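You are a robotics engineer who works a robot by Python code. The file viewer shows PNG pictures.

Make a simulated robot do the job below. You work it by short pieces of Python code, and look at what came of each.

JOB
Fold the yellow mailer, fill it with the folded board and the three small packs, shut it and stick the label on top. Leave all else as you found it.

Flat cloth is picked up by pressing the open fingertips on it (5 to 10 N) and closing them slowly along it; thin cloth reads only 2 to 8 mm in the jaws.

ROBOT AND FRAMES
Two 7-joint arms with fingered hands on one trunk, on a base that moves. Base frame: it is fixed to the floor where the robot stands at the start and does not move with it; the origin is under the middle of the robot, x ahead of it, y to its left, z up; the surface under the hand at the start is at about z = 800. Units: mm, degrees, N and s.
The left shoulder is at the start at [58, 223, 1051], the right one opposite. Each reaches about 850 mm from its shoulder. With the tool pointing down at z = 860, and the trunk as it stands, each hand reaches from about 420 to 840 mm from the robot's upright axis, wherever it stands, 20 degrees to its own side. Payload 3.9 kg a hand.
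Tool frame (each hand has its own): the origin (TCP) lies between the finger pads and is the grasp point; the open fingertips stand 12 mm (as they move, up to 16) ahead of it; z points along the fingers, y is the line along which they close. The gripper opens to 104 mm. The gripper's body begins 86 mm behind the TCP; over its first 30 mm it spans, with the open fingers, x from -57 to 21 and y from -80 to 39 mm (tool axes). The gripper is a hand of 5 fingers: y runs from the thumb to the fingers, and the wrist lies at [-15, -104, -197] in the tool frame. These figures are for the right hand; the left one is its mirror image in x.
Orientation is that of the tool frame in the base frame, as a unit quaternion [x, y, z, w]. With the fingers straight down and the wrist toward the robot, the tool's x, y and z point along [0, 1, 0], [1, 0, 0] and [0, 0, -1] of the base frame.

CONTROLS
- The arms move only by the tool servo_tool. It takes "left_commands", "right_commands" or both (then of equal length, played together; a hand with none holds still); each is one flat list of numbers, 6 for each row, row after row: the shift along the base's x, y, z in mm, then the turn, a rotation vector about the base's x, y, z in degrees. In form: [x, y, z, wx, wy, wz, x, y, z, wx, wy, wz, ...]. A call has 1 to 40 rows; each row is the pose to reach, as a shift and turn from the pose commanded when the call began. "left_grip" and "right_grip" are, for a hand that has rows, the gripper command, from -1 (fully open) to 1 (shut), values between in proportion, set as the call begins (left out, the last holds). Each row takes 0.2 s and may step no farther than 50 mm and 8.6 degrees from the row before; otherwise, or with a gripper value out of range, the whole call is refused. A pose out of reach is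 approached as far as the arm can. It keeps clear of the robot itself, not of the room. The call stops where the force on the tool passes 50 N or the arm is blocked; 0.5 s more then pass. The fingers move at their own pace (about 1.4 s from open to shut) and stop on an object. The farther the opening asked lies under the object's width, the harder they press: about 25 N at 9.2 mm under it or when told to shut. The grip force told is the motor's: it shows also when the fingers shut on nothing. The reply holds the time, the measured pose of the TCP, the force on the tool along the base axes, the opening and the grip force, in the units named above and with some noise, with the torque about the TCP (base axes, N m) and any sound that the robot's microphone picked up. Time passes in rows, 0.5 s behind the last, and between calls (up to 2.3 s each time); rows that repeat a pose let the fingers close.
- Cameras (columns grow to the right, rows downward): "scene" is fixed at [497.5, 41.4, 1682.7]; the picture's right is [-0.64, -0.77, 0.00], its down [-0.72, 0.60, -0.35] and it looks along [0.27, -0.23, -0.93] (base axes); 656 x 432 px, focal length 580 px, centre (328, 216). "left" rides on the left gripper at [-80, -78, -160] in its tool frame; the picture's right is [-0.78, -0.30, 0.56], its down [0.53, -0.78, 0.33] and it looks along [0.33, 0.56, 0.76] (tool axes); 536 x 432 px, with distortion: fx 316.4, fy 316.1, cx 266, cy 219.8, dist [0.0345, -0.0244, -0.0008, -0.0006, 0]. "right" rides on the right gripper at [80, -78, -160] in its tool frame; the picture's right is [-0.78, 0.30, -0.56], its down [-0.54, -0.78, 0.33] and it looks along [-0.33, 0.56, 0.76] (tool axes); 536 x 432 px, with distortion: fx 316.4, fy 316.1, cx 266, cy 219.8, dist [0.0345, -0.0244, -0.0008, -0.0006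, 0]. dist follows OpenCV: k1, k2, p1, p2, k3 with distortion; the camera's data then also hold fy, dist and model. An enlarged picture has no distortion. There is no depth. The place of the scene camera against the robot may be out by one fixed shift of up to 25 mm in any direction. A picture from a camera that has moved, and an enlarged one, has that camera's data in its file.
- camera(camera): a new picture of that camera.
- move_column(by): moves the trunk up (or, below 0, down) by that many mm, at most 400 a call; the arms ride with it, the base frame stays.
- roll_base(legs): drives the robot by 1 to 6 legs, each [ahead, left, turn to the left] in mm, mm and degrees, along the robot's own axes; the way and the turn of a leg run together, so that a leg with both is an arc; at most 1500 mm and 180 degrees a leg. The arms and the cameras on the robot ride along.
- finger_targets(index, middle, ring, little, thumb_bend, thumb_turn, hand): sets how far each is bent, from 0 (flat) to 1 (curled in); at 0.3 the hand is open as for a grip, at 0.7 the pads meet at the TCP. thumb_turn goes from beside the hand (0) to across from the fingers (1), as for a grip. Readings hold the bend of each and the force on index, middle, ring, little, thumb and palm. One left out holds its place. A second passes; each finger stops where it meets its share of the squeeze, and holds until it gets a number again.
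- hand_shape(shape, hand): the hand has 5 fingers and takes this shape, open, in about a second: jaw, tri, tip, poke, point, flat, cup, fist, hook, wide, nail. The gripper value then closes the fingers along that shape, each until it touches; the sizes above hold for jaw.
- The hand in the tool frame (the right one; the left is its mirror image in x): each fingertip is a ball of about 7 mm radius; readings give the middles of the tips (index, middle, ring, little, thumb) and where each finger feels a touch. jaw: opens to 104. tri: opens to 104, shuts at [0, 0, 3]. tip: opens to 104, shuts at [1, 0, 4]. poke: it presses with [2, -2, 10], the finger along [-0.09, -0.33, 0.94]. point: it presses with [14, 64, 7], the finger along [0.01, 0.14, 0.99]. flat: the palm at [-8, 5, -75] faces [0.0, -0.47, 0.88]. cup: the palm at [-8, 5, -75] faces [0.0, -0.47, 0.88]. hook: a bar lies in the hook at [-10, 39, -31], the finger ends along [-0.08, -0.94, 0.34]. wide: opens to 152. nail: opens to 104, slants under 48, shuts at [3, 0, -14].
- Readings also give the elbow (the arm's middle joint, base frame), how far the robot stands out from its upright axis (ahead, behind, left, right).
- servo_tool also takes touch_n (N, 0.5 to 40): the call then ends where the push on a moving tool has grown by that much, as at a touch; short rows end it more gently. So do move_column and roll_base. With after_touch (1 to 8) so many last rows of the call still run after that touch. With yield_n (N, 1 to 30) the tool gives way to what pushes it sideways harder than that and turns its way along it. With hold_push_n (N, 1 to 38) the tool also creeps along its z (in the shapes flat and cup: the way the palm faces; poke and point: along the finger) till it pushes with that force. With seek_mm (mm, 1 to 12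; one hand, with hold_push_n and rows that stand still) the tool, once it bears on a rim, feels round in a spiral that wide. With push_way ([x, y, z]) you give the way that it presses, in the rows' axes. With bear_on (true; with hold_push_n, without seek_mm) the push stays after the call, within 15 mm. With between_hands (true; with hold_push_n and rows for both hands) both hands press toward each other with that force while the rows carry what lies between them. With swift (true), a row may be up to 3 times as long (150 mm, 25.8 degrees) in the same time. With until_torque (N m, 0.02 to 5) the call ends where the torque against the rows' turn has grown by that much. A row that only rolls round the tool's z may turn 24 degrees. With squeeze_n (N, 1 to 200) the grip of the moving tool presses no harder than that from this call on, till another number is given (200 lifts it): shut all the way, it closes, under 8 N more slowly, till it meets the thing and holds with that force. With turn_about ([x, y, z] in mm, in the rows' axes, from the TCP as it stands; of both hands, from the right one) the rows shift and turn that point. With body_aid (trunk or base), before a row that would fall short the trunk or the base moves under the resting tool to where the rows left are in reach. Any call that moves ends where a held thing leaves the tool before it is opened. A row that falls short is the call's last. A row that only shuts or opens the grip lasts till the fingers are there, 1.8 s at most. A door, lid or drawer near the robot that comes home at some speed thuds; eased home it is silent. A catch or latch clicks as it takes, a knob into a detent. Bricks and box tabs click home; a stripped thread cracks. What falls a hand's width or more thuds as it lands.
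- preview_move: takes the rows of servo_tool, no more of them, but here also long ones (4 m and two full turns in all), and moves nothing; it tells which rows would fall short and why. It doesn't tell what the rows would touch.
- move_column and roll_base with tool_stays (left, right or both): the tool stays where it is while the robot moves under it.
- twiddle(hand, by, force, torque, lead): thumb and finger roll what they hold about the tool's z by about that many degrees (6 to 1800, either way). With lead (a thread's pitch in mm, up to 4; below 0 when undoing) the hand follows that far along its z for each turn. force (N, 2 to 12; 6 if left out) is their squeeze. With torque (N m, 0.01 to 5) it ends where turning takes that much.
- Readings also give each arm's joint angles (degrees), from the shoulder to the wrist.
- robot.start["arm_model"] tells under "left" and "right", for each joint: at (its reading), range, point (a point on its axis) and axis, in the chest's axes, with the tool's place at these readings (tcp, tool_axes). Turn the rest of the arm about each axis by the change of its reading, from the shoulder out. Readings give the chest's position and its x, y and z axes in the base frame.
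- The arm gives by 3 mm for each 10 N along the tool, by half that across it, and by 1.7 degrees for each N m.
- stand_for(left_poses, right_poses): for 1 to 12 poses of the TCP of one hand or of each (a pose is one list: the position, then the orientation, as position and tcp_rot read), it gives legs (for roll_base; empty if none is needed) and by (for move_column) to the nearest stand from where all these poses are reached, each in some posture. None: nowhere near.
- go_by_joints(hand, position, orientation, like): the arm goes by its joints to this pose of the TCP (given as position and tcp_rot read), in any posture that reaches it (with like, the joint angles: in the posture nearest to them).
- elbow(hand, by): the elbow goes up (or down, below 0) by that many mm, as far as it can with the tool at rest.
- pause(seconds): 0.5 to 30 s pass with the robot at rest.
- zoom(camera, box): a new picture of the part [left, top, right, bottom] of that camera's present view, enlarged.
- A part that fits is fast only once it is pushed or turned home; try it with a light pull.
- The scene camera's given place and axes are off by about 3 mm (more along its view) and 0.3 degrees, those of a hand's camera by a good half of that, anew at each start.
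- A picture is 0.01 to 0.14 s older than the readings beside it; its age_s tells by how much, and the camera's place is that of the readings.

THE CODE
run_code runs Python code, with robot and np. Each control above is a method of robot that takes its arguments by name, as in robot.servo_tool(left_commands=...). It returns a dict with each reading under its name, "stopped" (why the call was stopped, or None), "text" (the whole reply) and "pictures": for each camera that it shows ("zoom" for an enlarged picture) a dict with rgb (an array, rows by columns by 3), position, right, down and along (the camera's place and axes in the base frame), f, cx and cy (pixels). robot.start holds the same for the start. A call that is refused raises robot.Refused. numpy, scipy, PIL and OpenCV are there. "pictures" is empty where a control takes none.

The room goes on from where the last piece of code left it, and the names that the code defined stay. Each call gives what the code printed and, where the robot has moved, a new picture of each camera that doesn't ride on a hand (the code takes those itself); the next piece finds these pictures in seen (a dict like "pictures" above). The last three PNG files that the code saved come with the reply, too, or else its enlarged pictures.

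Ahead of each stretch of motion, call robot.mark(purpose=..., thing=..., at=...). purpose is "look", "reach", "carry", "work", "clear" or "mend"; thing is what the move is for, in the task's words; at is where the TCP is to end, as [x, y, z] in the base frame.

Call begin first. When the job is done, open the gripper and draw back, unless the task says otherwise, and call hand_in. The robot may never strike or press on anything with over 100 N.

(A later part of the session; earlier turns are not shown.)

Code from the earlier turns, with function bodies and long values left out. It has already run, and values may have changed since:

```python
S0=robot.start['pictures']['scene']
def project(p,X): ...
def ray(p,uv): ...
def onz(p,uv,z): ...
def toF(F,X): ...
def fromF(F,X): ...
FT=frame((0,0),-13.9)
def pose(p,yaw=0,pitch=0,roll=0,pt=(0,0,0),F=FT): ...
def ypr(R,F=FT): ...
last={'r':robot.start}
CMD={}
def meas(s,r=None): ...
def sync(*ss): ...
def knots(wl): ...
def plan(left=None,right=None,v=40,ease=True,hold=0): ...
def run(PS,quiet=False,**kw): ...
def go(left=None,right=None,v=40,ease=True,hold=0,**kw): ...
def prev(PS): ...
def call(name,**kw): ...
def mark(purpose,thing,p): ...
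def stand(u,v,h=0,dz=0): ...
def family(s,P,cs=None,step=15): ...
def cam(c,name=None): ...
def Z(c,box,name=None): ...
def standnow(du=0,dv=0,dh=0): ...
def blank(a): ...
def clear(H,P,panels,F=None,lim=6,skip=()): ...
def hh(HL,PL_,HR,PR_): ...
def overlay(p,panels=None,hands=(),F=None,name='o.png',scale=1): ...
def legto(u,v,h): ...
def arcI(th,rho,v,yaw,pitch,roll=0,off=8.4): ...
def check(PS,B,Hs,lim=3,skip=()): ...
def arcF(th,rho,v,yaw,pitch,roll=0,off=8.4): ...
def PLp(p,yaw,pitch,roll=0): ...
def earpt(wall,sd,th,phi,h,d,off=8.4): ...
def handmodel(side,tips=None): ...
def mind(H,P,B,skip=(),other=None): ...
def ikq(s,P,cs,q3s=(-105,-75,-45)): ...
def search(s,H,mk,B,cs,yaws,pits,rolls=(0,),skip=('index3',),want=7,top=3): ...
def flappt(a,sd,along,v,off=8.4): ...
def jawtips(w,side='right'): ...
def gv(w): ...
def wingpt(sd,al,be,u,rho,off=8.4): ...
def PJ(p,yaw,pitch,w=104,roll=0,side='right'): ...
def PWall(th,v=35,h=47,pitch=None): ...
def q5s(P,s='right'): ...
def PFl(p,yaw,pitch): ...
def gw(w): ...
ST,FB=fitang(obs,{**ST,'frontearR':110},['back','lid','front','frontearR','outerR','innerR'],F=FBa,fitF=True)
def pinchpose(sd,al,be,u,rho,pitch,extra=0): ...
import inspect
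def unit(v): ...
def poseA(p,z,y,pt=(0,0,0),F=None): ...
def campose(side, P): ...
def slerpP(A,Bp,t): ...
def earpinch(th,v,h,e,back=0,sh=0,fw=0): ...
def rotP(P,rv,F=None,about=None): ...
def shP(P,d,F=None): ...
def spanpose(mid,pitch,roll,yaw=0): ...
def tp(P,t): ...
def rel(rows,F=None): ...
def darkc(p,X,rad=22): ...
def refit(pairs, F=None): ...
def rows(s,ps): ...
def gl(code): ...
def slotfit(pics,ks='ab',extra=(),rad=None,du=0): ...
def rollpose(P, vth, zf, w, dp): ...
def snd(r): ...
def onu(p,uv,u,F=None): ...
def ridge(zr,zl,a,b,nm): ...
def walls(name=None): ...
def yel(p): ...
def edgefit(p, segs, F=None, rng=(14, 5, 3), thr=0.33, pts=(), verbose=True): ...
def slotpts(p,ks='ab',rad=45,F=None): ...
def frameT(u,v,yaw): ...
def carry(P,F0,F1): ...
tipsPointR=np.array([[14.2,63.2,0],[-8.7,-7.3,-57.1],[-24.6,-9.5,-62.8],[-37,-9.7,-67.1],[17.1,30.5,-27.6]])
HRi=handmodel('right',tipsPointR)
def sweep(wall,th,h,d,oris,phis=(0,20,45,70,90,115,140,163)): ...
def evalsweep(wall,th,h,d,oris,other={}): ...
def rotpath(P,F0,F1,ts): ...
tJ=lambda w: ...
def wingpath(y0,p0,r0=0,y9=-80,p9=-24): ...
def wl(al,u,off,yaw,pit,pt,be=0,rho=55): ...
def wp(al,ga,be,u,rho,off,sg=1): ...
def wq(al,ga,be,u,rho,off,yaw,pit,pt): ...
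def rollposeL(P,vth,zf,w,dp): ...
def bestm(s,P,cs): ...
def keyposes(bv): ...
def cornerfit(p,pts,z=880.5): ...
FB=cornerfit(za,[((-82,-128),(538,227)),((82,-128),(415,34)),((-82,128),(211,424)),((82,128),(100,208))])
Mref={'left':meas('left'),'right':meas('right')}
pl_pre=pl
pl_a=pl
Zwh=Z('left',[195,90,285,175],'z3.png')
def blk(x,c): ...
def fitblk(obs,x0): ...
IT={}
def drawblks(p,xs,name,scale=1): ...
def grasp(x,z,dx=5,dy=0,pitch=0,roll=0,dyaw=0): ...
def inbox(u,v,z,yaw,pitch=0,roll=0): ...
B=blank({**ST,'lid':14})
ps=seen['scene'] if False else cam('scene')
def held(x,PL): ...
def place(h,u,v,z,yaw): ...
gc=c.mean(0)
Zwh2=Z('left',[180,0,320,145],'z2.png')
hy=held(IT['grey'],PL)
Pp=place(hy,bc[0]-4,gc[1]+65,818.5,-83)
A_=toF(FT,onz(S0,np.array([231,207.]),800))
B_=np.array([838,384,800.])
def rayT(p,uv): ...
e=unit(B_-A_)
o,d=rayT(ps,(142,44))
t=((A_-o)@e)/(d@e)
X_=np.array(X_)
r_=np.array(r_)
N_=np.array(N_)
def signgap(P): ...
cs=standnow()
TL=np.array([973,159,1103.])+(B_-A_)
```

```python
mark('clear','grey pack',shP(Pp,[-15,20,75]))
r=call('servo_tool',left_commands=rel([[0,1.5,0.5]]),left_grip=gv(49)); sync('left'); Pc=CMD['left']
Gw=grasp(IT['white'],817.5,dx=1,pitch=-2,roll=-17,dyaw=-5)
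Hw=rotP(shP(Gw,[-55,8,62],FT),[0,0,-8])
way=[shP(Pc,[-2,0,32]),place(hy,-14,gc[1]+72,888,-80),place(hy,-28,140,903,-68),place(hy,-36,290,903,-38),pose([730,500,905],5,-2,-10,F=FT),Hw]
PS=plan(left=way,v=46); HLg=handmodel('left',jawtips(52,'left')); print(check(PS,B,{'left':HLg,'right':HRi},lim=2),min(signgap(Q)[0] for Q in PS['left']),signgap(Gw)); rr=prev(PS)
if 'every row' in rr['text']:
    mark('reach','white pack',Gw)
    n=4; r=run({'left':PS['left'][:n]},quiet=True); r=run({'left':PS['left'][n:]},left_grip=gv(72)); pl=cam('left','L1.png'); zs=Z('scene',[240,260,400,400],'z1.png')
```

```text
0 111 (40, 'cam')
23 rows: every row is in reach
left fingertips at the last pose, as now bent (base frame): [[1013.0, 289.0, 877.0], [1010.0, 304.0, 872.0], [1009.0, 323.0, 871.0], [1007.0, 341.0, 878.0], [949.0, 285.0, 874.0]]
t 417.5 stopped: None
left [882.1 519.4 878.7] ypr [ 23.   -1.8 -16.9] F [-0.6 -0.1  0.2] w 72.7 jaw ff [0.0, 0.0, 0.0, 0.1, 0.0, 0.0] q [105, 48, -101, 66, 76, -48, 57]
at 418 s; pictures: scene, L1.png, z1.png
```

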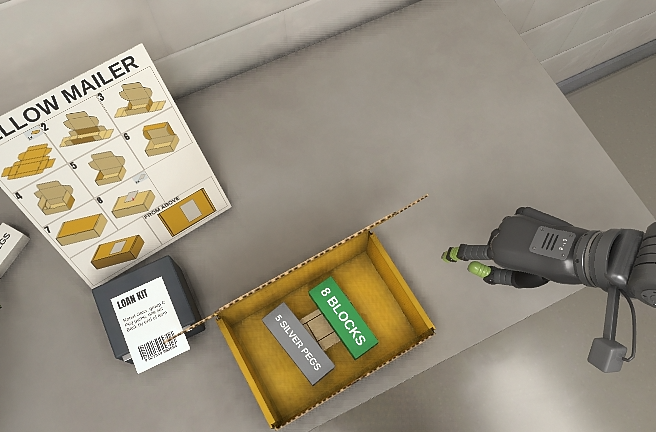

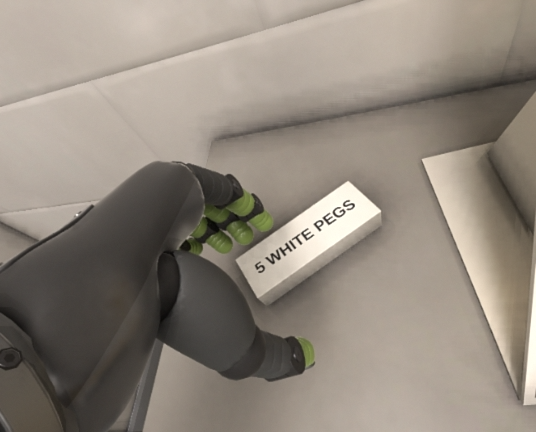

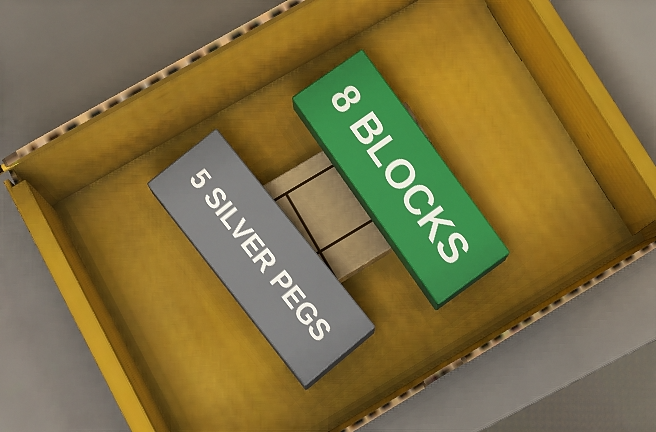

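```python
o,d1=rayT(pl,(524,402)); o,d2=rayT(pl,(533,230)); f0=o+d1*(800-o[2])/d1[2]; n=unit(np.cross(d1,d2)); print('foot',f0.round(),'cam now',o.round())
# edge = intersection of this view plane with the sign's plane
ns=unit(np.cross(e,np.array([973,159,1103.])-A_)); ed=unit(np.cross(n,ns)); ed*=np.sign(ed[2]); print('edge top',(f0+ed*300/ed[2]).round())
cg=toF(FT,campose('left',Gw)['position']); s=(cg-f0)@ed; print('cam at grasp',cg.round(),'gap to edge',np.linalg.norm(cg-f0-s*ed).round())
IT['white']=fitblk([(pl,(1,-1,1),(347,181)),(pl,(-1,-1,1),(380,209)),(pl,(1,1,1),(236,262)),(pl,(-1,1,1),(259,298)),(pl,(-1,-1,0),(381,224)),(pl,(-1,1,0),(266,305))],IT['white'])
```

```text
foot [831. 385. 800.] cam now [ 817.  458. 1050.]
edge top [ 942.  434. 1100.]
cam at grasp [ 592.  601. 1010.] gap to edge 356.0
[937.9 512.4  36.6  39.9 119.   21.8] err 0.8
at 418 s; pictures: none, as the robot has not moved
```

```python
Mref['left']=meas('left')
cg=toF(FT,campose('left',Gw)['position']); s=(cg-f0)@ed; print('cam at grasp',cg.round(),'gap to edge',np.linalg.norm(cg-f0-s*ed).round(),'edge pt',(f0+s*ed).round(),'to view plane',((cg-o)@n).round(1),n.round(2))
zz=Z('left',[476,120,536,420],'z1.png')
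# the same edge from the two earlier views
o2,a1=rayT(pl_a,(322,92)); o2,a2=rayT(pl_a,(222,2)); n2=unit(np.cross(a1,a2)); ed2=unit(np.cross(n,n2)); ed2*=np.sign(ed2[2]); print('edge from two planes',(f0+ed2*300/ed2[2]).round())
o3,b1=rayT(pl_pre,(54,50)); t=((o2-o3)@n2)/(b1@n2); print('TL by pl_a plane',(o3+b1*t).round())
```

```text
cam at grasp [882. 441. 989.] gap to edge 32.0 edge pt [900. 415. 987.] to view plane -18.4 [-0.3 -0.9  0.3]
edge from two planes [1392.  298. 1100.]
TL by pl_a plane [ 974.  405. 1065.]
at 418 s; pictures: z1.png
```

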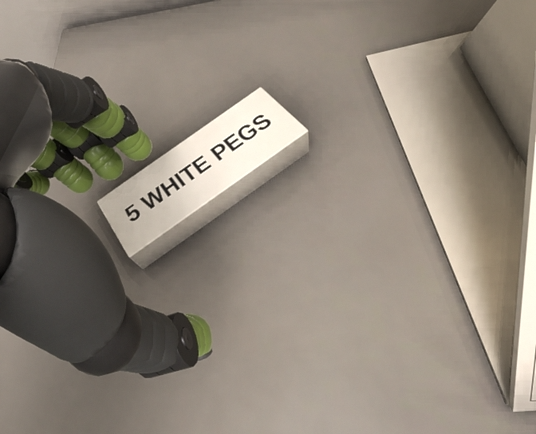

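```python
Gw=grasp(IT['white'],818,dx=1,pitch=-2,roll=-19,dyaw=-6); print(toF(FT,campose('left',Gw)['position']).round())
r=go(left=[shP(Gw,[-8,2,32],FT),Gw],v=18,quiet=True)
r=go(left=[Gw],hold=4,left_grip=1,squeeze_n=14); PL=meas('left'); pl=cam('left','L1.png')
```

```text
[878. 447. 990.]
t 422.3 stopped: None
left [938.4 509.  818.5] ypr [ 30.2  -1.9 -19.3] F [ 0.6 -0.6 -0.2] w 34.0 jaw ff [7.3, 4.4, 2.9, 0.0, 14.0, 0.1] q [98, 35, -102, 44, 78, -41, 59]
  > left_mean force: [-0.01, 0.08, 0.16]
  > left_touch: [[-6.1, 18.8, 4.1], [10.3, 17.2, 4.0], [27.9, 14.7, 3.2], -, [-1.0, -23.9, 2.9]]
  > right_mean force: [0.05, 0.05, -0.14]
at 422 s; pictures: scene, L1.png
```

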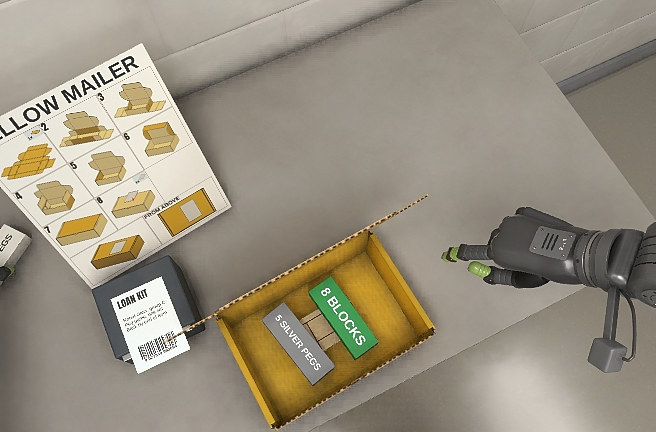

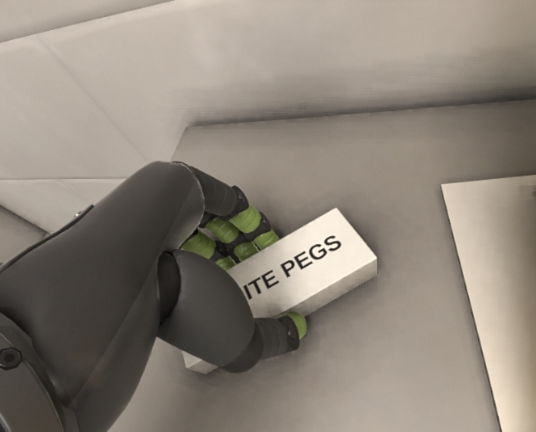

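```python
c=np.array([toF(FB,onz(zs,np.array(uv,float),840.5)) for uv in ((216,129),(374,327),(305,385),(148,184),(360,50),(508,255),(436,306),(292,98))]); mc=c.mean(0); print(c[:4].mean(0).round(1),c[4:].mean(0).round(1))
hw=held(IT['white'],PL); hw[0][1]=-2.5; print(hw[0].round(1))
Pp=place(hw,2,mc[1],841,6)
way=[shP(Gw,[-4,2,28],FT),rotP(shP(Gw,[-75,10,72],FT),[0,0,-10]),place(hw,90,400,905,8),place(hw,-22,250,906,4),place(hw,-20,70,906,5),place(hw,-6,mc[1]+3,888,6),shP(Pp,[-1,0,18]),shP(Pp,[0,0,5])]
PS=plan(left=way,v=45); HLg=handmodel('left',jawtips(42,'left')); print(check(PS,B,{'left':HLg,'right':HRi},lim=4),[signgap(Q)[0] for Q in PS['left'][:8]]); rr=prev(PS)
if 'every row' in rr['text']:
    mark('carry','white pack',Pp)
    r=run(PS,quiet=True); r=go(left=[shP(Pp,[0,0,-4])],v=3,touch_n=3.5); pl=cam('left','L1.png'); print(toF(FB,Pp[0]).round(1))
```

```text
[  3.6  43.7 840.5] [  3.3 -30.6 840.5]
[ 9.1 -2.5 16.5]
0 [51, 57, 72, 97, 115, 125, 130, 132]
27 rows: every row is in reach
left fingertips at the last pose, as now bent (base frame): [[643.0, -66.0, 862.0], [644.0, -51.0, 857.0], [645.0, -33.0, 854.0], [646.0, -15.0, 861.0], [591.0, -52.0, 860.0]]
t 429.5 stopped: stopped in row 4 (left hand): the force on the tool changed by as much as was asked; the commanded pose now lies on the row's line, as far along as the tool got
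left [616.8  93.7 860.7] ypr [  3.4  -1.9 -19.5] F [-0.3  0.7  0. ] w 33.1 jaw ff [7.7, 4.4, 2.3, 0.4, 14.6, 0.1] q [107, 16, -101, 115, 49, -76, 121]
  > left_touch: [[-7.2, 18.7, 4.0], [11.6, 17.6, 4.2], [26.4, 14.9, 0.8], [41.6, 13.5, -12.1], [0.9, -24.8, 2.9]]
[  7.    5.2 859.6]
at 430 s; pictures: scene, L1.png
```

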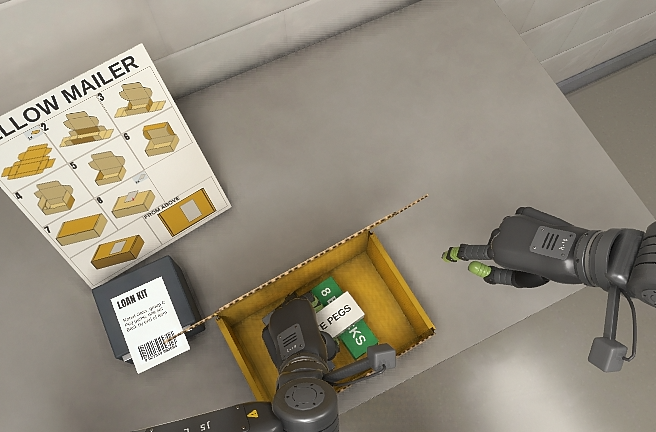

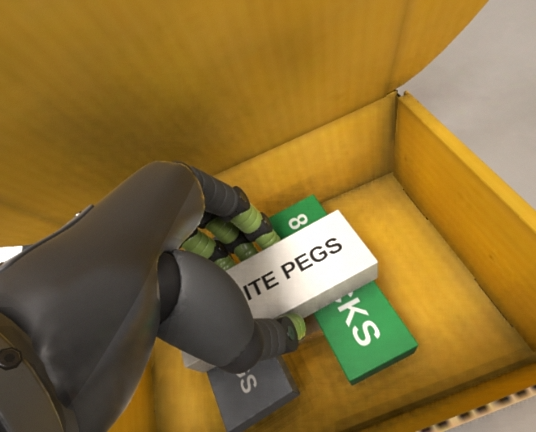

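```python
def tiptips(w,side):
    t=np.array([[1,w/2+7.5,4],[-8.7,-7.3,-57.1],[-24.6,-9.5,-62.8],[-37,-9.7,-67.1],[0,-w/2-7.5,3.]])
    return t*[-1,1,1] if side=='left' else t
HNG=lambda th=86.8: np.array([81+78.5*np.cos(np.radians(th)),0,801.4+78.5*np.sin(np.radians(th))])
def lidax(A):
    a=np.radians(A); return np.array([np.cos(a),0,np.sin(a)]),np.array([-np.sin(a),0,np.cos(a)])
def dustax(A,ph,sg):
    e_,n=lidax(A); f=np.radians(ph); V=np.array([0,sg,0.]); return e_,np.cos(f)*V+np.sin(f)*n,-np.cos(f)*n+np.sin(f)*V
def dustpose(A,ph,sg,I=(134,9),T=(117,55),lean=0,back=0,off=8.4):
    e_,wd,no=dustax(A,ph,sg); O=HNG()+np.array([0,sg*116.7,0])
    pi=O+I[0]*e_+I[1]*wd-off*no; pt=O+T[0]*e_+T[1]*wd+off*no
    y=unit(pi-pt); z=-e_-y*(-e_@y); z=unit(z); x=np.cross(y,z)
    z=z*np.cos(np.radians(lean))+sg*x*np.sin(np.radians(lean))
    return poseA((pi+pt)/2-back*z,z,y,pt=(0,0,3.5)),np.linalg.norm(pi-pt)-15
def tuckpose(A,ph,I=8,T=52,v=-98,tilt=15,back=0,off=8.4):
    e_,n=lidax(A); C=HNG()+159*e_+np.array([0,v,0]); e2,n2=lidax(A+ph)
    pi=C+I*e2+off*n2; pt=C+T*e2-off*n2; y=unit(pi-pt); z=np.array([0,np.cos(np.radians(tilt)),-np.sin(np.radians(tilt))])
    z=unit(z-y*(z@y)); return poseA((pi+pt)/2-back*z,z,y,pt=(0,0,3.5)),np.linalg.norm(pi-pt)-15
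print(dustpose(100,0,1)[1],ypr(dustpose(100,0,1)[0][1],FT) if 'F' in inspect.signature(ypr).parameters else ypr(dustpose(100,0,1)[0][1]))
def bestq(s,P,cs):
    f=[x for x in family(s,P,cs,step=15) if x[1][4]>0]
    if not f: return -99,None
    b=max(f,key=lambda x:x[0]); return b[0],b[1]
for su,sv,dz in ((150,190,0),(90,95,0),(90,95,120),(40,95,120),(140,95,120),(140,95,200),(90,95,200),(190,95,150)):
    cs=stand(su,sv,4 if sv<150 else -3,dz); o=[]
    for s,sg in (('left',1),('right',-1)):
        o.append([bestq(s,dustpose(A,ph,sg,back=b)[0],cs)[0] for A,ph,b in ((100,0,35),(100,0,0),(100,45,0),(100,97,0),(136,97,0))])
    print(su,sv,dz,o,[bestq('right',tuckpose(A,ph)[0],cs)[0] for A,ph in ((137,0),(137,50),(137,103),(158,103))])
```

```text
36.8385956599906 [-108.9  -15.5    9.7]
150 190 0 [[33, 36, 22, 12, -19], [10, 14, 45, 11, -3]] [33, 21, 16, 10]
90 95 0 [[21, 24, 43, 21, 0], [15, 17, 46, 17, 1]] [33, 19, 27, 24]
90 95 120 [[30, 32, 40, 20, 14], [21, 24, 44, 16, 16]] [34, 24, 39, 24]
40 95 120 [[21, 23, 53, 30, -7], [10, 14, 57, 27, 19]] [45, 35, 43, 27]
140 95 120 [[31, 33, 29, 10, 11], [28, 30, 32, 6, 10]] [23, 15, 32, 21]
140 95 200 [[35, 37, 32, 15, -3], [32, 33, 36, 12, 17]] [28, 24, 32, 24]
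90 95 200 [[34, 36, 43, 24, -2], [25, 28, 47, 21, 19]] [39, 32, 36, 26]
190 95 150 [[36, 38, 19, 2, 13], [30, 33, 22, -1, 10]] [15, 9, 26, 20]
at 430 s; pictures: none, as the robot has not moved
```

```python
import inspect
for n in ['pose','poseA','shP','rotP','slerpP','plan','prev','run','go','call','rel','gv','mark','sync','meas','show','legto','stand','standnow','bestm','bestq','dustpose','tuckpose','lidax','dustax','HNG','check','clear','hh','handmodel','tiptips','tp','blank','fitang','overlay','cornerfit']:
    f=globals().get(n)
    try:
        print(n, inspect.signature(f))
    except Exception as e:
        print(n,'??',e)
print(ST)
print(FB)
p=cam('scene','s.png')
pl=cam('left','l.png')
pr=cam('right','r.png')
```

```text
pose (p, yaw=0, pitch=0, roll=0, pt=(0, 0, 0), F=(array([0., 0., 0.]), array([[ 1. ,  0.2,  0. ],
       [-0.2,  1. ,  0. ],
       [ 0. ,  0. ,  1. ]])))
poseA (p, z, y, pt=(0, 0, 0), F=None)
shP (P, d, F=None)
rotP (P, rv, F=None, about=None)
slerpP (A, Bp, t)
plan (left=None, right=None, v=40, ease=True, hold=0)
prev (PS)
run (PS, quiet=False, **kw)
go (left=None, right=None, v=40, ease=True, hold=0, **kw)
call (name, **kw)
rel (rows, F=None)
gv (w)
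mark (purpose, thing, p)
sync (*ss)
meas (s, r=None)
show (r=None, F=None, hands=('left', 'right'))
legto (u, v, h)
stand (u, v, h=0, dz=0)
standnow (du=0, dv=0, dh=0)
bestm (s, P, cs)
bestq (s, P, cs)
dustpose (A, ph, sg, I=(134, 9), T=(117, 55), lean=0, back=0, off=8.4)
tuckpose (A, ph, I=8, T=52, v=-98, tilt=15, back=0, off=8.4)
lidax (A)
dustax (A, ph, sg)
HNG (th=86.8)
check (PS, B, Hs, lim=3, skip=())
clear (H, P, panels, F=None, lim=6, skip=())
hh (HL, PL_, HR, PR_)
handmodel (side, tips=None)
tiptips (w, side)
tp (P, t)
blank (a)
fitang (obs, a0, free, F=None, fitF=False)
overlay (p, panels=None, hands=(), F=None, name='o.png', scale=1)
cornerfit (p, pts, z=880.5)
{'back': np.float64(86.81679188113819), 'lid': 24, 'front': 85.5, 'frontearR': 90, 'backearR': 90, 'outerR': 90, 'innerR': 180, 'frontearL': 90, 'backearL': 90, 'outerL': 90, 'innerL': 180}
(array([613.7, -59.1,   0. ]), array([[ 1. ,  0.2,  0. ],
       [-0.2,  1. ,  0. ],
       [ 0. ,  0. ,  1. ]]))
at 430 s; pictures: s.png, l.png, r.png
```

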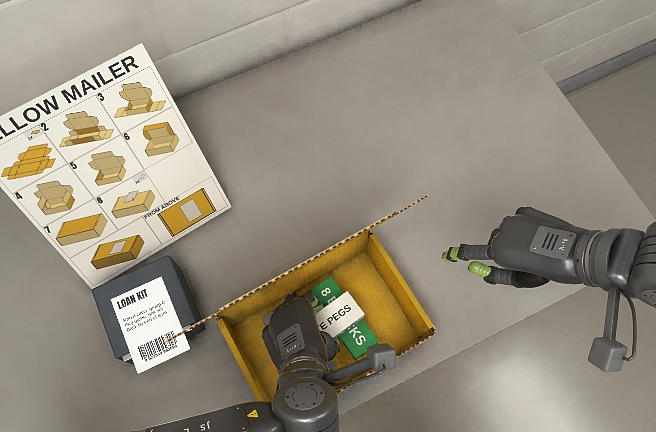

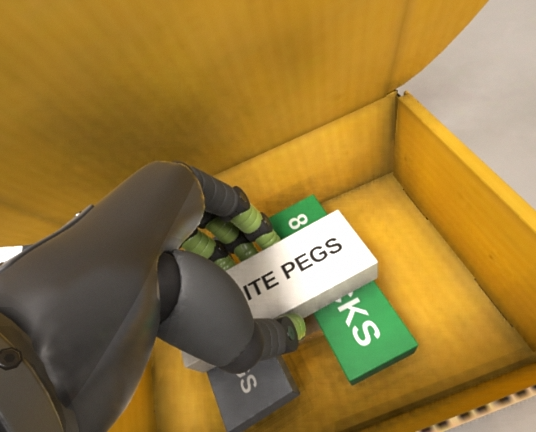

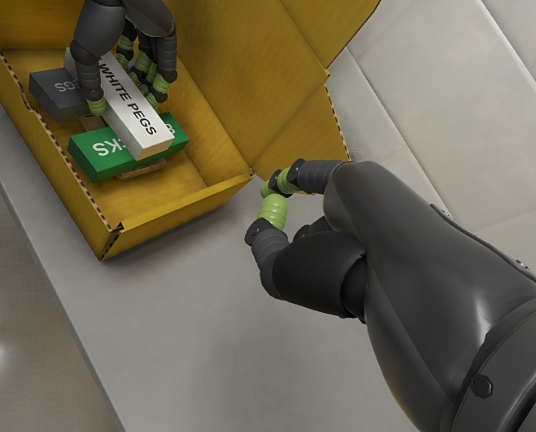

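```python
z1=Z('scene',[0,60,240,290],'z1.png')
z2=Z('scene',[80,240,220,390],'z2.png')
print(ST.keys())
B=blank(ST)
print({k:np.round(np.array(v),0).tolist() for k,v in B.items() if k in ('lid','tuck','dustL','dustR')})
print(CMD)
print(meas('left'),meas('right'))
```

```text
dict_keys(['back', 'lid', 'front', 'frontearR', 'backearR', 'outerR', 'innerR', 'frontearL', 'backearL', 'outerL', 'innerL'])
{'lid': [[85.0, -117.0, 880.0], [29.0, -117.0, 1028.0], [29.0, 117.0, 1028.0], [85.0, 117.0, 880.0]], 'tuck': [[29.0, -112.0, 1028.0], [10.0, -112.0, 1078.0], [5.0, -104.0, 1091.0], [3.0, -90.0, 1095.0], [3.0, 90.0, 1095.0], [5.0, 104.0, 1091.0], [10.0, 112.0, 1078.0], [29.0, 112.0, 1028.0]], 'dustL': [[85.0, 117.0, 881.0], [31.0, 117.0, 1022.0], [40.0, 185.0, 999.0], [61.0, 185.0, 945.0], [72.0, 166.0, 914.0], [79.0, 151.0, 897.0], [82.0, 139.0, 888.0], [84.0, 127.0, 883.0]], 'dustR': [[85.0, -117.0, 881.0], [31.0, -117.0, 1022.0], [40.0, -185.0, 999.0], [61.0, -185.0, 945.0], [72.0, -166.0, 914.0], [79.0, -151.0, 897.0], [82.0, -139.0, 888.0], [84.0, -127.0, 883.0]]}
{'left': (array([621.2, -57.2, 860.7]), array([[ 0.2,  1. , -0. ],
       [ 0.9, -0.2, -0.3],
       [-0.3,  0. , -0.9]])), 'right': (array([ 514.9, -253.3,  977.9]), array([[-0.4,  0.9,  0.1],
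       [ 0.9,  0.4,  0. ],
       [-0. ,  0.1, -1. ]]))}
(array([621.2, -57.2, 860.7]), array([[ 0.2,  1. , -0. ],
       [ 0.9, -0.2, -0.3],
       [-0.3,  0. , -0.9]])) (array([ 515.4, -254.9,  978.1]), array([[-0.4,  0.9,  0.1],
       [ 0.9,  0.4,  0. ],
       [-0. ,  0.1, -1. ]]))
at 430 s; pictures: z1.png, z2.png
```

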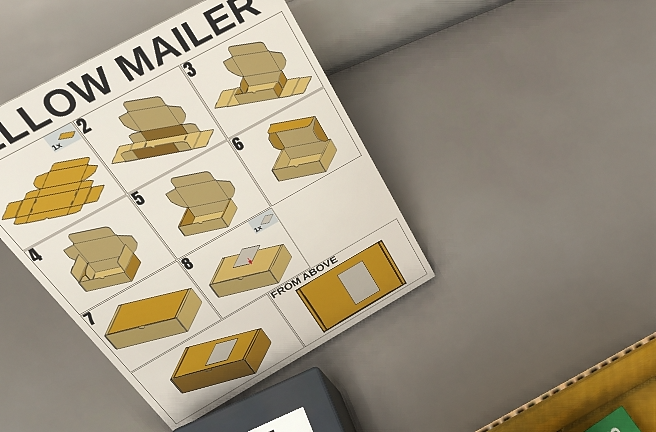

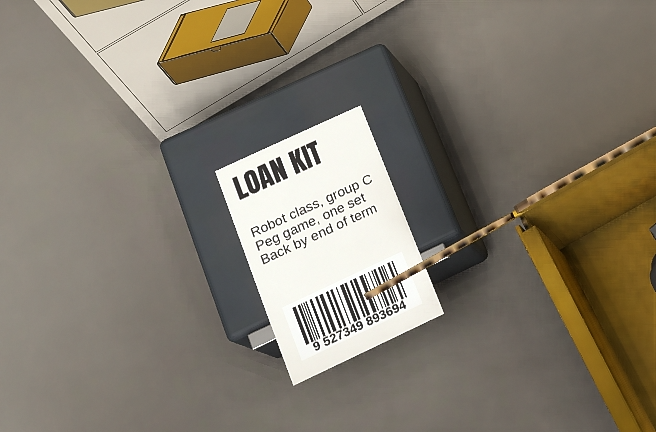

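```python
for a in (14,):
    ST['lid']=a
B=blank(ST)
overlay(p,B,[],name='o1.png',scale=2)
overlay(pr,B,[],name='o2.png',scale=2)
overlay(pl,B,[],name='o3.png',scale=2)
print({k:np.round(np.array(v),0).tolist() for k,v in B.items() if k in ('lid','tuck','dustL','dustR')})
```

```text
{'lid': [[85.0, -117.0, 880.0], [56.0, -117.0, 1036.0], [56.0, 117.0, 1036.0], [85.0, 117.0, 880.0]], 'tuck': [[56.0, -112.0, 1036.0], [45.0, -112.0, 1089.0], [43.0, -104.0, 1101.0], [42.0, -90.0, 1106.0], [42.0, 90.0, 1106.0], [43.0, 104.0, 1101.0], [45.0, 112.0, 1089.0], [56.0, 112.0, 1036.0]], 'dustL': [[85.0, 117.0, 881.0], [57.0, 117.0, 1029.0], [61.0, 185.0, 1005.0], [72.0, 185.0, 948.0], [79.0, 166.0, 916.0], [82.0, 151.0, 898.0], [84.0, 139.0, 888.0], [85.0, 127.0, 883.0]], 'dustR': [[85.0, -117.0, 881.0], [57.0, -117.0, 1029.0], [61.0, -185.0, 1005.0], [72.0, -185.0, 948.0], [79.0, -166.0, 916.0], [82.0, -151.0, 898.0], [84.0, -139.0, 888.0], [85.0, -127.0, 883.0]]}
at 430 s; pictures: o1.png, o2.png, o3.png
```

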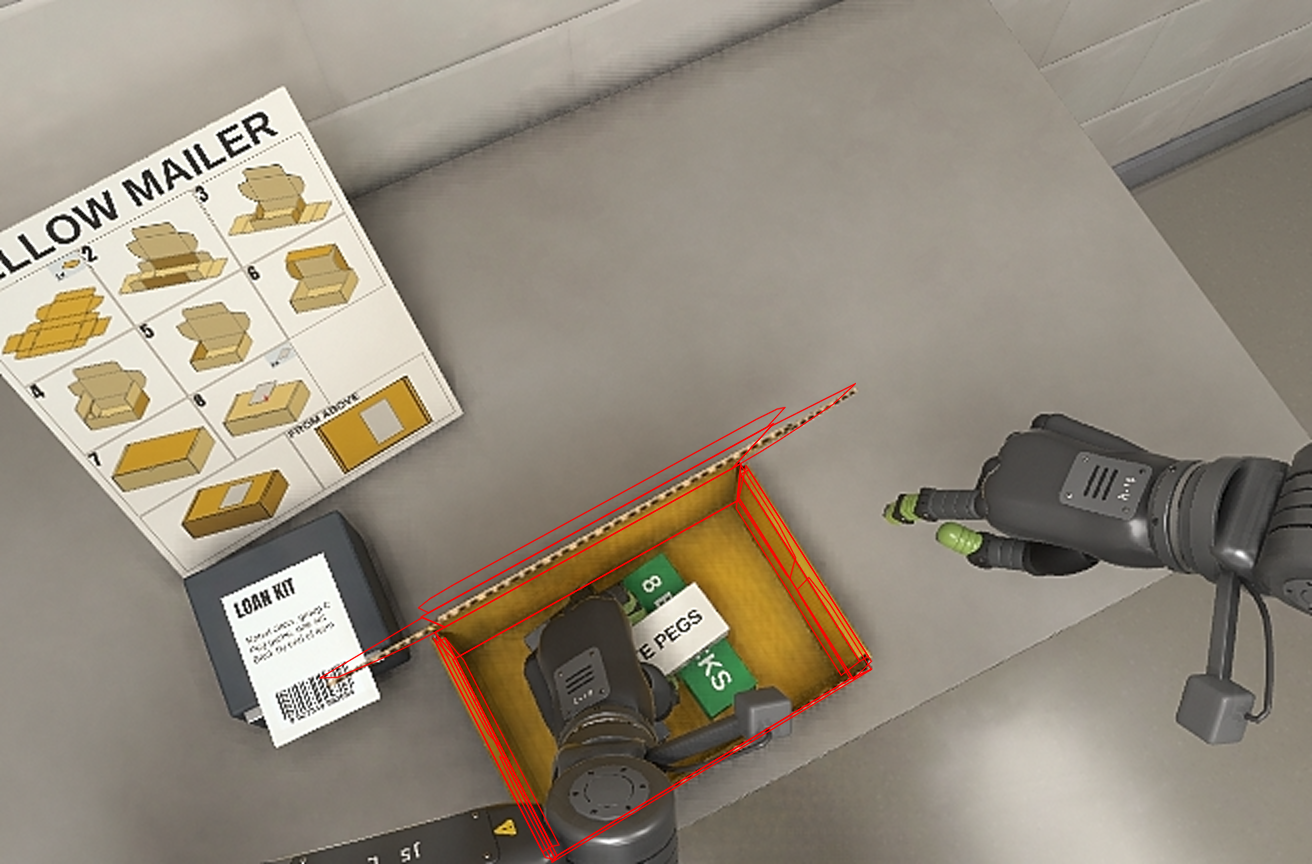

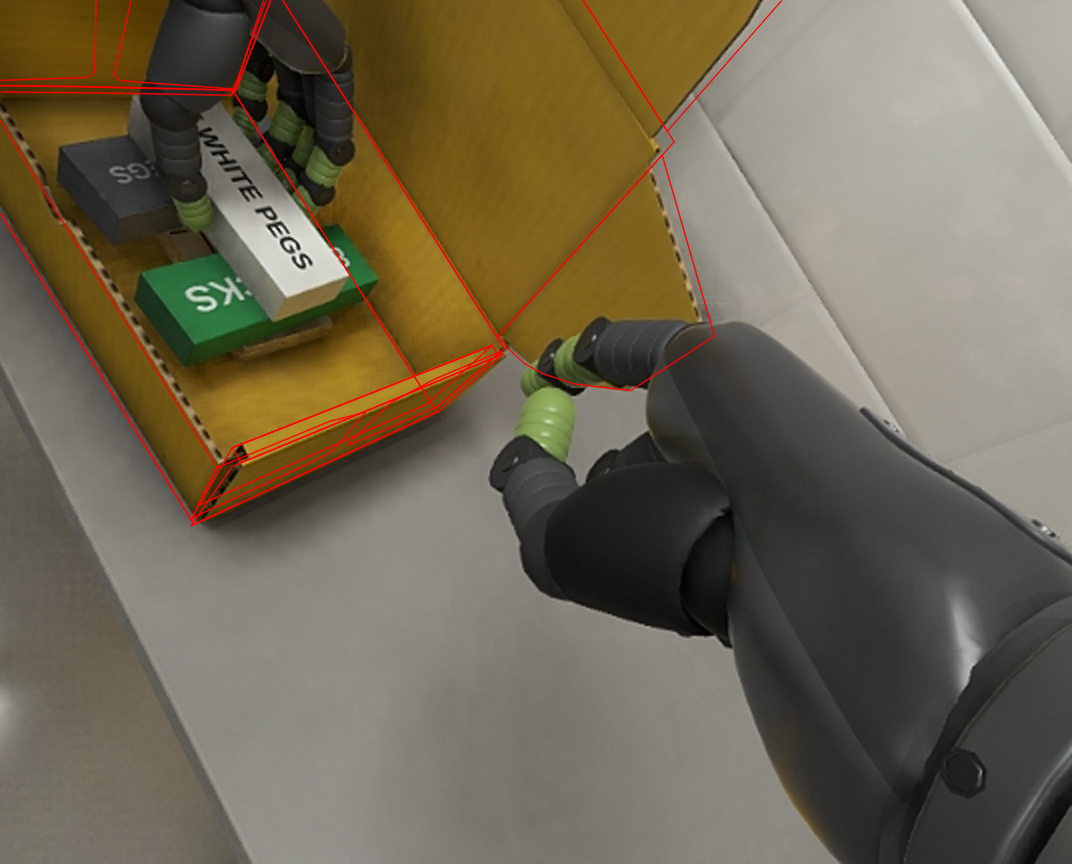

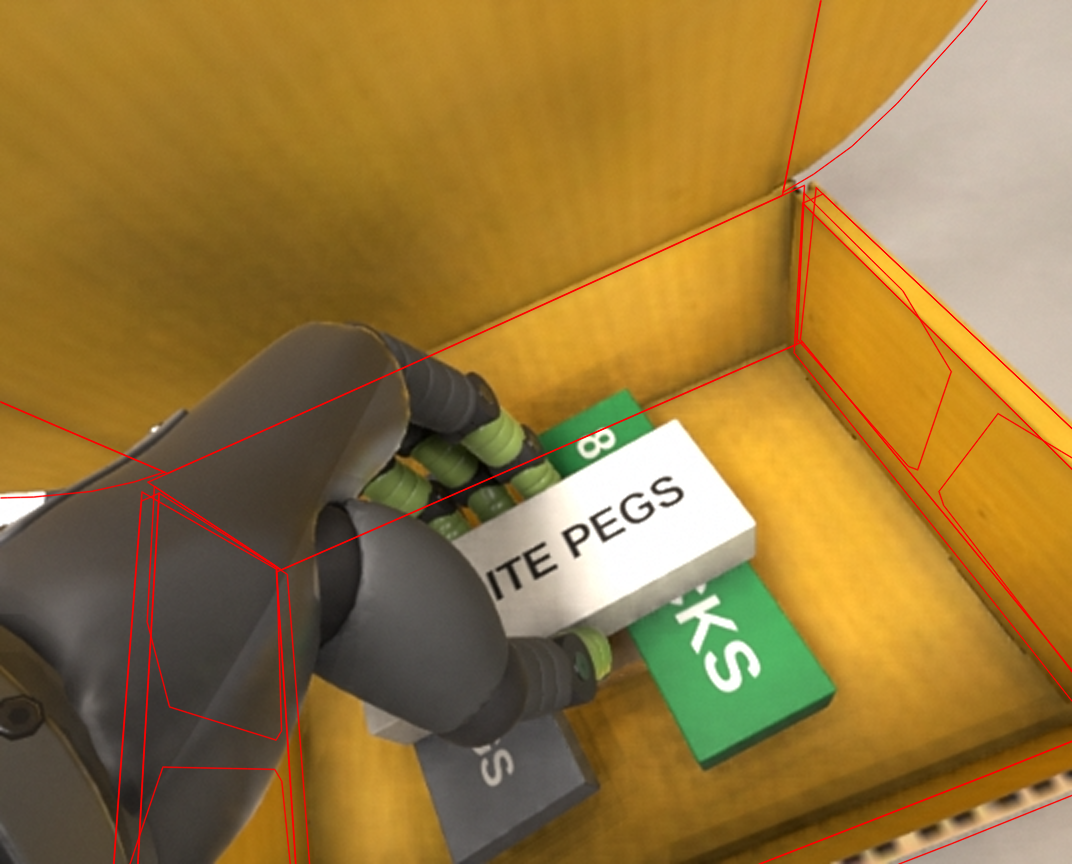

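```python
def errlid(a):
    S=dict(ST); S['lid']=a; B=blank(S)
    out=[]
    for pic,key,i,uv in [(pr,'lid',1,(657/2,150/2)),(p,'dustR',2,(856/2,389/2)),(p,'dustL',2,(330/2,683/2))]:
        X=fromF(np.array(B[key][i]),FB) if True else None
        q=np.array(project(pic,X)).ravel()[:2]
        out.append(np.round(q-np.array(uv),1))
    return out
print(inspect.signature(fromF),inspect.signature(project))
for a in (14,15,16,17,18):
    print(a,errlid(a))
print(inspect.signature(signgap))
import dis
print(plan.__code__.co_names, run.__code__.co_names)
```

```text
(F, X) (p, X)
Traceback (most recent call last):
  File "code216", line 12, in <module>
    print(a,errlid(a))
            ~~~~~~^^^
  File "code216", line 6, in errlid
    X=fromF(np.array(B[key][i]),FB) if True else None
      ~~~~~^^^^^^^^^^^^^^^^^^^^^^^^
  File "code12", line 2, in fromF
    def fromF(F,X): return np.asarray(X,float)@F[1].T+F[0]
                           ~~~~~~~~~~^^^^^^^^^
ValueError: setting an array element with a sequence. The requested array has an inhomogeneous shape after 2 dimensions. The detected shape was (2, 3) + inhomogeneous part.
at 430 s; pictures: none, as the robot has not moved
```

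```python
def errlid(a):
    S=dict(ST); S['lid']=a; B=blank(S)
    out=[]
    for pic,key,i,uv in [(pr,'lid',1,(657/2,150/2)),(p,'dustR',2,(856/2,389/2)),(p,'dustL',2,(330/2,683/2))]:
        X=fromF(FB,np.array(B[key][i]))
        q=np.array(project(pic,X)).ravel()[:2]
        out.append(np.round(q-np.array(uv),1))
    return out
for a in (14,15,16,17,18):
    print(a,errlid(a))
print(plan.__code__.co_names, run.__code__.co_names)
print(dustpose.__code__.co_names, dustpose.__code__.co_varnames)
for A,ph in [(102,0),(102,50),(102,97),(136,97)]:
    for sg in (1,-1):
        P,w=dustpose(A,ph,sg)
        print(A,ph,sg,np.round(toF(FB,P[0]),0),'z',np.round(FB[1].T@P[1][:,2],2),'y',np.round(FB[1].T@P[1][:,1],2),'x',np.round(FB[1].T@P[1][:,0],2),round(w,1),'wrist',np.round(tp(P,(15*sg,-104,-197)),0))
```

```text
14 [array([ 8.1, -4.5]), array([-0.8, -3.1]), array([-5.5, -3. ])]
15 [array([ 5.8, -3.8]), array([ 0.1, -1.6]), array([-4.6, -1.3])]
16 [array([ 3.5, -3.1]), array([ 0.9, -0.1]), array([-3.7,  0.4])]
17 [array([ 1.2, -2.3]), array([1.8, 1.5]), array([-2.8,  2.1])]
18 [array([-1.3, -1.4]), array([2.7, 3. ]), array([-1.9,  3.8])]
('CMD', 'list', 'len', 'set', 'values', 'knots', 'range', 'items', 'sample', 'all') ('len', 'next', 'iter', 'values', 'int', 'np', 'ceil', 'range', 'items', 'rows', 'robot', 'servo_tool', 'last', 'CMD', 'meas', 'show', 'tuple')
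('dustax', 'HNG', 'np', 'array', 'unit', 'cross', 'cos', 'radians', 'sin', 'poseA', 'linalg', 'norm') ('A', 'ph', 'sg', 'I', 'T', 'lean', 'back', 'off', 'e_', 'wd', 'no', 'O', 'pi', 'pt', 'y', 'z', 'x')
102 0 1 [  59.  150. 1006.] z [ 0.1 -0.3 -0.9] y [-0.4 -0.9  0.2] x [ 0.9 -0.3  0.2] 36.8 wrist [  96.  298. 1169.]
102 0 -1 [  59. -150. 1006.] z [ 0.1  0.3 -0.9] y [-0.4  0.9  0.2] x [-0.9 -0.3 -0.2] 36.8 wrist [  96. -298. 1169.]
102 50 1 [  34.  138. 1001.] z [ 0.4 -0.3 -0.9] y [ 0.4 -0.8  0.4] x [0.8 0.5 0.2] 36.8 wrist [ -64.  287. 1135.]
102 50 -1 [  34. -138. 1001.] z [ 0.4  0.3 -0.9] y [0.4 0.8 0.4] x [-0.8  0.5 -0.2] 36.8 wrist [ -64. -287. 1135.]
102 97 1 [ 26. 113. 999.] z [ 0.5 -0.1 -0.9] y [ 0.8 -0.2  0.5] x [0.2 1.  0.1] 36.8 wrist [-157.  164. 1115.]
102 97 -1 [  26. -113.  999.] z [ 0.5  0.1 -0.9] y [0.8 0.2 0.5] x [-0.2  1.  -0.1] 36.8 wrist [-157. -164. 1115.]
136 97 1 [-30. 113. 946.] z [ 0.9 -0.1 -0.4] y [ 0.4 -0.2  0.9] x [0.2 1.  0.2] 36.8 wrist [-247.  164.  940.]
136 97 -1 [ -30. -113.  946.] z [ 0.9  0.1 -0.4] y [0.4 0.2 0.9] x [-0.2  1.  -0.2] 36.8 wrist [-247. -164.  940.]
at 430 s; pictures: none, as the robot has not moved
```

```python
ST['lid']=16.3
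B=blank(ST)
sync('left','right')
P0=CMD['left']
P1=shP(P0,(-2,1,24),FB)
P2=pose((-45,45,965),-12,-3,-15,F=FB)
PS=plan(left=[P0,P1,P2],v=30) if False else None
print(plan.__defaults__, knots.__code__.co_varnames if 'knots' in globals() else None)
PS=plan(left=[P1,P2],v=30)
print(type(PS),{k:len(v) for k,v in PS.items()})
HL=handmodel('left',jawtips(56,'left'))
print(check(PS,B,{'left':HL},lim=10))
print(prev(PS)['text'])
print(last['text'] if isinstance(last,dict) else last)
```

```text
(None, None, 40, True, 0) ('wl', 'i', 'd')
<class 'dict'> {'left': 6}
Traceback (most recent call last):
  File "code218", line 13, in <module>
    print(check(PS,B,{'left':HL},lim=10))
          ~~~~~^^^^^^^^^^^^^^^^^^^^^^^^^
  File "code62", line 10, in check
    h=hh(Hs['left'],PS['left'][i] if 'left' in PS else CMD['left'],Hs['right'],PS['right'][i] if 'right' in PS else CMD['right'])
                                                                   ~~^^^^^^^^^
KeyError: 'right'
at 430 s; pictures: none, as the robot has not moved
```

```python
HR=handmodel('right',tipsPointR)
print(check(PS,B,{'left':HL,'right':HR},lim=14))
print(prev(PS)['text'])
print(last['text'] if isinstance(last,dict) else last)
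```

```text
0 {'left': {'index1-lid': 12, 'index2-lid': 12, 'middle1-lid': 3, 'middle2-lid': 3, 'ring1-lid': 7, 'ring2-lid': 7}} (140, 'cam', 'index1')
1 {'left': {'index1-lid': 10, 'index2-lid': 10, 'middle1-lid': 1, 'middle2-lid': 1, 'ring1-lid': 5, 'ring2-lid': 5}} (149, 'cam', 'index1')
2 {'left': {'index1-lid': 13, 'index2-lid': 13, 'middle1-lid': 4, 'middle2-lid': 4, 'ring1-lid': 6, 'ring2-lid': 6}} (164, 'cam', 'cam')
3 {'left': {'middle1-lid': 11, 'middle2-lid': 11, 'ring1-lid': 13, 'ring2-lid': 13}} (167, 'cam', 'cam')
4
6 rows: every row is in reach
left fingertips at the last pose, as now bent (base frame): [[595.0, -20.0, 963.0], [599.0, -4.0, 958.0], [605.0, 12.0, 958.0], [609.0, 30.0, 965.0], [549.0, 5.0, 960.0]]
every row is in reach
left fingertips at the last pose, as now bent (base frame): [[595.0, -20.0, 963.0], [599.0, -4.0, 958.0], [605.0, 12.0, 958.0], [609.0, 30.0, 965.0], [549.0, 5.0, 960.0]]
Traceback (most recent call last):
  File "code219", line 5, in <module>
    print(last['text'] if isinstance(last,dict) else last)
          ~~~~^^^^^^^^
KeyError: 'text'
at 430 s; pictures: scene
```

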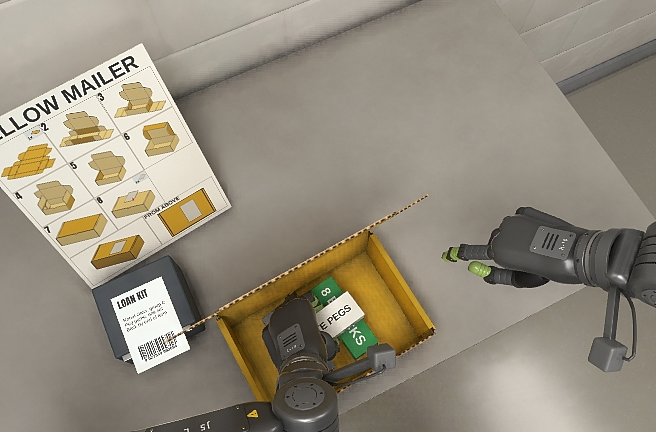

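```python
print(last.keys())
for k,v in last.items():
    print(k, v['text'] if isinstance(v,dict) and 'text' in v else str(v)[:300])
```

```text
dict_keys(['r'])
r time: 429.5
left_position: [621.2, -57.2, 860.7]
left_tcp_rot: [0.759, 0.628, -0.12, 0.121]
left_ft_force: [-0.1, 0.7, 0.0]
left_ft_torque: [-0.02, -0.03, 0.01]
left_width: 33.1
left_grip_force: 13.5
left_shape: jaw
left_bend: [0.58, 0.59, 0.61, 0.63, 0.55, 1.0]
left_finger forces: [7.7, 4.4, 2.3, 0.4, 14.6, 0.1]
left_fingertips: [[-5.7, 22.8, 4.1], [11.0, 20.0, 4.1], [28.1, 19.9, 0.4], [42.6, 18.2, -12.1], [-0.1, -29.3, 2.9]]
left_touch: [[-7.2, 18.7, 4.0], [11.6, 17.6, 4.2], [26.4, 14.9, 0.8], [41.6, 13.5, -12.1], [0.9, -24.8, 2.9]]
left_joint angles: [106.7, 16.0, -101.2, 114.9, 49.0, -75.8, 120.9]
left_elbow: [629.6, 320.0, 1096.4]
right_position: [515.4, -254.9, 978.1]
right_tcp_rot: [0.565, 0.824, 0.034, 0.026]
right_ft_force: [0.7, -0.4, 0.0]
right_ft_torque: [-0.02, 0.0, -0.01]
right_width: 96.0
right_grip_force: 0.1
right_shape: point
right_bend: [0.29, 1.0, 1.0, 1.0, 0.99, 0.87]
right_finger forces: [0.0, 0.0, 0.0, 0.1, 0.0, 0.1]
right_fingertips: [[13.8, 62.3, 0.7], [-9.8, -6.9, -58.1], [-25.2, -9.0, -63.5], [-36.2, -9.3, -65.3], [17.6, 31.2, -27.0]]
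right_joint angles: [96.2, 83.4, -64.6, 122.2, 99.9, -67.3, 2.8]
right_elbow: [137.6, -408.0, 1065.0]
left joints allow a turn about the tool's z of: [230.0, -80.0]
trunk travel left (down, up): [-182.0, 210.0]
robot x, y, heading: [192.4, 147.2, -16.8]
stands out: [528.0, 422.0, 354.0, 617.0]
chest position: [205.1, 142.0, 1064.1]
chest axes: [[0.9451, -0.286, -0.1582], [0.2899, 0.9571, 0.0017], [0.1509, -0.0475, 0.9874]]
stopped in row 4 (left hand): the force on the tool changed by as much as was asked; the commanded pose now lies on the row's line, as far along as the tool got
at 430 s; pictures: none, as the robot has not moved
```

```python
P0=CMD['left']
Pa=shP(P0,(-1,0,0),FB); Pb=shP(P0,(-3.5,0,1),FB)
P1=shP(P0,(-7,1,24),FB)
P2=pose((-55,50,970),-14,-3,-15,F=FB)
CMD['left']=Pb
PS=plan(left=[P1,P2],v=30)
CMD['left']=P0
PS={'left':[Pa,Pb,Pb]+PS['left']}
HL=handmodel('left',jawtips(49,'left'))
check(PS,B,{'left':HL,'right':HR},lim=8)
mark('clear','white pack',P2)
r=run(PS,left_grip=gv(49))
print(snd(r))
pl=cam('left','l.png')
```

```text
t 431.8 stopped: None
left [550.2 136.6 968.9] ypr [ -9.7  -3.1 -14.6] F [-0.2 -0.3  1.2] w 48.9 jaw ff [0.1, 0.0, 0.0, 0.1, 0.1, 0.0] q [120, 26, -89, 128, 68, -79, 106]
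SOUND: []
None
at 432 s; pictures: scene, l.png
```

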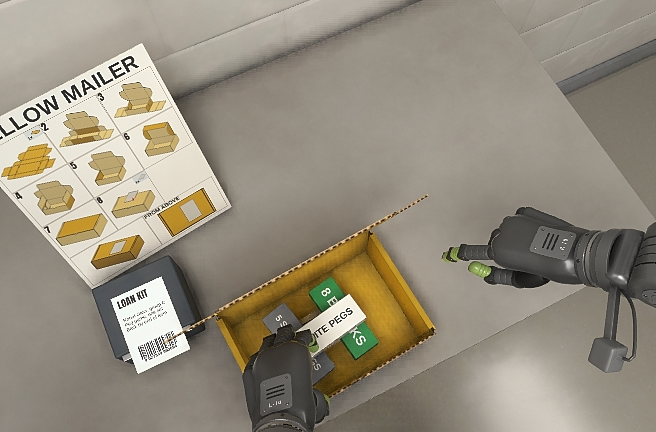

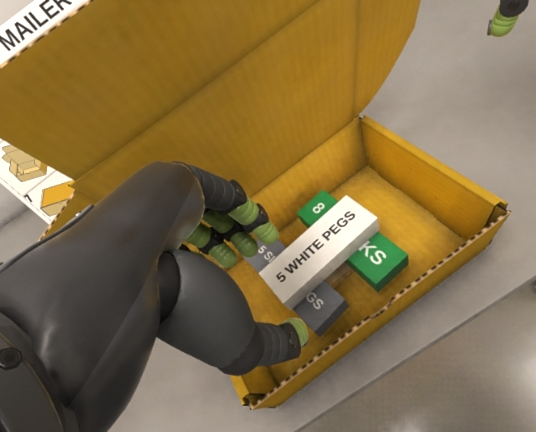

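```python
def BS(A,dust=0,tuck=0):
    S=dict(ST); S['lid']=A-ST['back']; S['dustL']=dust; S['dustR']=dust; S['tuck']=tuck
    return blank(S)
print({k:np.round(np.array(v),0).tolist() for k,v in BS(136,90,75).items() if k in ('lid','tuck','dustL')})
print(tiptips(37,'right'))
H=handmodel('right',tiptips(37,'right'))
print(type(H)); 
for h in (H if isinstance(H,list) else H.items()): print(h)
HLt=handmodel('left',tiptips(37,'left')); HRt=H
for A,ph in [(103,0),(103,30),(103,60),(103,97),(120,97),(136,97),(140,97)]:
    PLd,w=dustpose(A,ph,1); PRd,w=dustpose(A,ph,-1)
    print(A,ph,clear(HRt,PRd,BS(A,ph),lim=8),hh(HLt,PLd,HRt,PRd))
```

```text
{'lid': [[85.0, -117.0, 880.0], [-29.0, -117.0, 990.0], [-29.0, 117.0, 990.0], [85.0, 117.0, 880.0]], 'tuck': [[-29.0, -112.0, 990.0], [-75.0, -112.0, 963.0], [-86.0, -104.0, 956.0], [-90.0, -90.0, 953.0], [-90.0, 90.0, 953.0], [-86.0, 104.0, 956.0], [-75.0, 112.0, 963.0], [-29.0, 112.0, 990.0]], 'dustL': [[84.0, 117.0, 881.0], [-24.0, 117.0, 985.0], [-54.0, 117.0, 919.0], [-12.0, 117.0, 879.0], [25.0, 117.0, 870.0], [48.0, 117.0, 868.0], [64.0, 117.0, 870.0], [76.0, 117.0, 875.0]]}
[[  1.   26.    4. ]
 [ -8.7  -7.3 -57.1]
 [-24.6  -9.5 -62.8]
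 [-37.   -9.7 -67.1]
 [  0.  -26.    3. ]]
<class 'tuple'>
Traceback (most recent call last):
  File "code222", line 9, in <module>
    for h in (H if isinstance(H,list) else H.items()): print(h)
                                           ^^^^^^^
AttributeError: 'tuple' object has no attribute 'items'
at 432 s; pictures: none, as the robot has not moved
```

```python
print([np.shape(x) for x in H])
pts,rad,nm=H[0],H[1],H[2]
for n_ in sorted(set(nm)):
    idx=[i for i in range(len(nm)) if nm[i]==n_]
    print(n_,np.round(pts[idx[0]]),np.round(pts[idx[-1]]),rad[idx[0]],len(idx))
HLt=handmodel('left',tiptips(37,'left')); HRt=H
for A,ph in [(103,0),(103,30),(103,60),(103,97),(120,97),(136,97),(140,97)]:
    PLd,w=dustpose(A,ph,1); PRd,w=dustpose(A,ph,-1)
    print(A,ph,clear(HRt,PRd,BS(A,ph),lim=8),hh(HLt,PLd,HRt,PRd))
```

```text
[(199,), (199, 3), (199,)]
Traceback (most recent call last):
  File "code223", line 6, in <module>
    print(n_,np.round(pts[idx[0]]),np.round(pts[idx[-1]]),rad[idx[0]],len(idx))
             ~~~~~~~~^^^^^^^^^^^^^
TypeError: ufunc 'rint' not supported for the input types, and the inputs could not be safely coerced to any supported types according to the casting rule ''safe''
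at 432 s; pictures: none, as the robot has not moved
```

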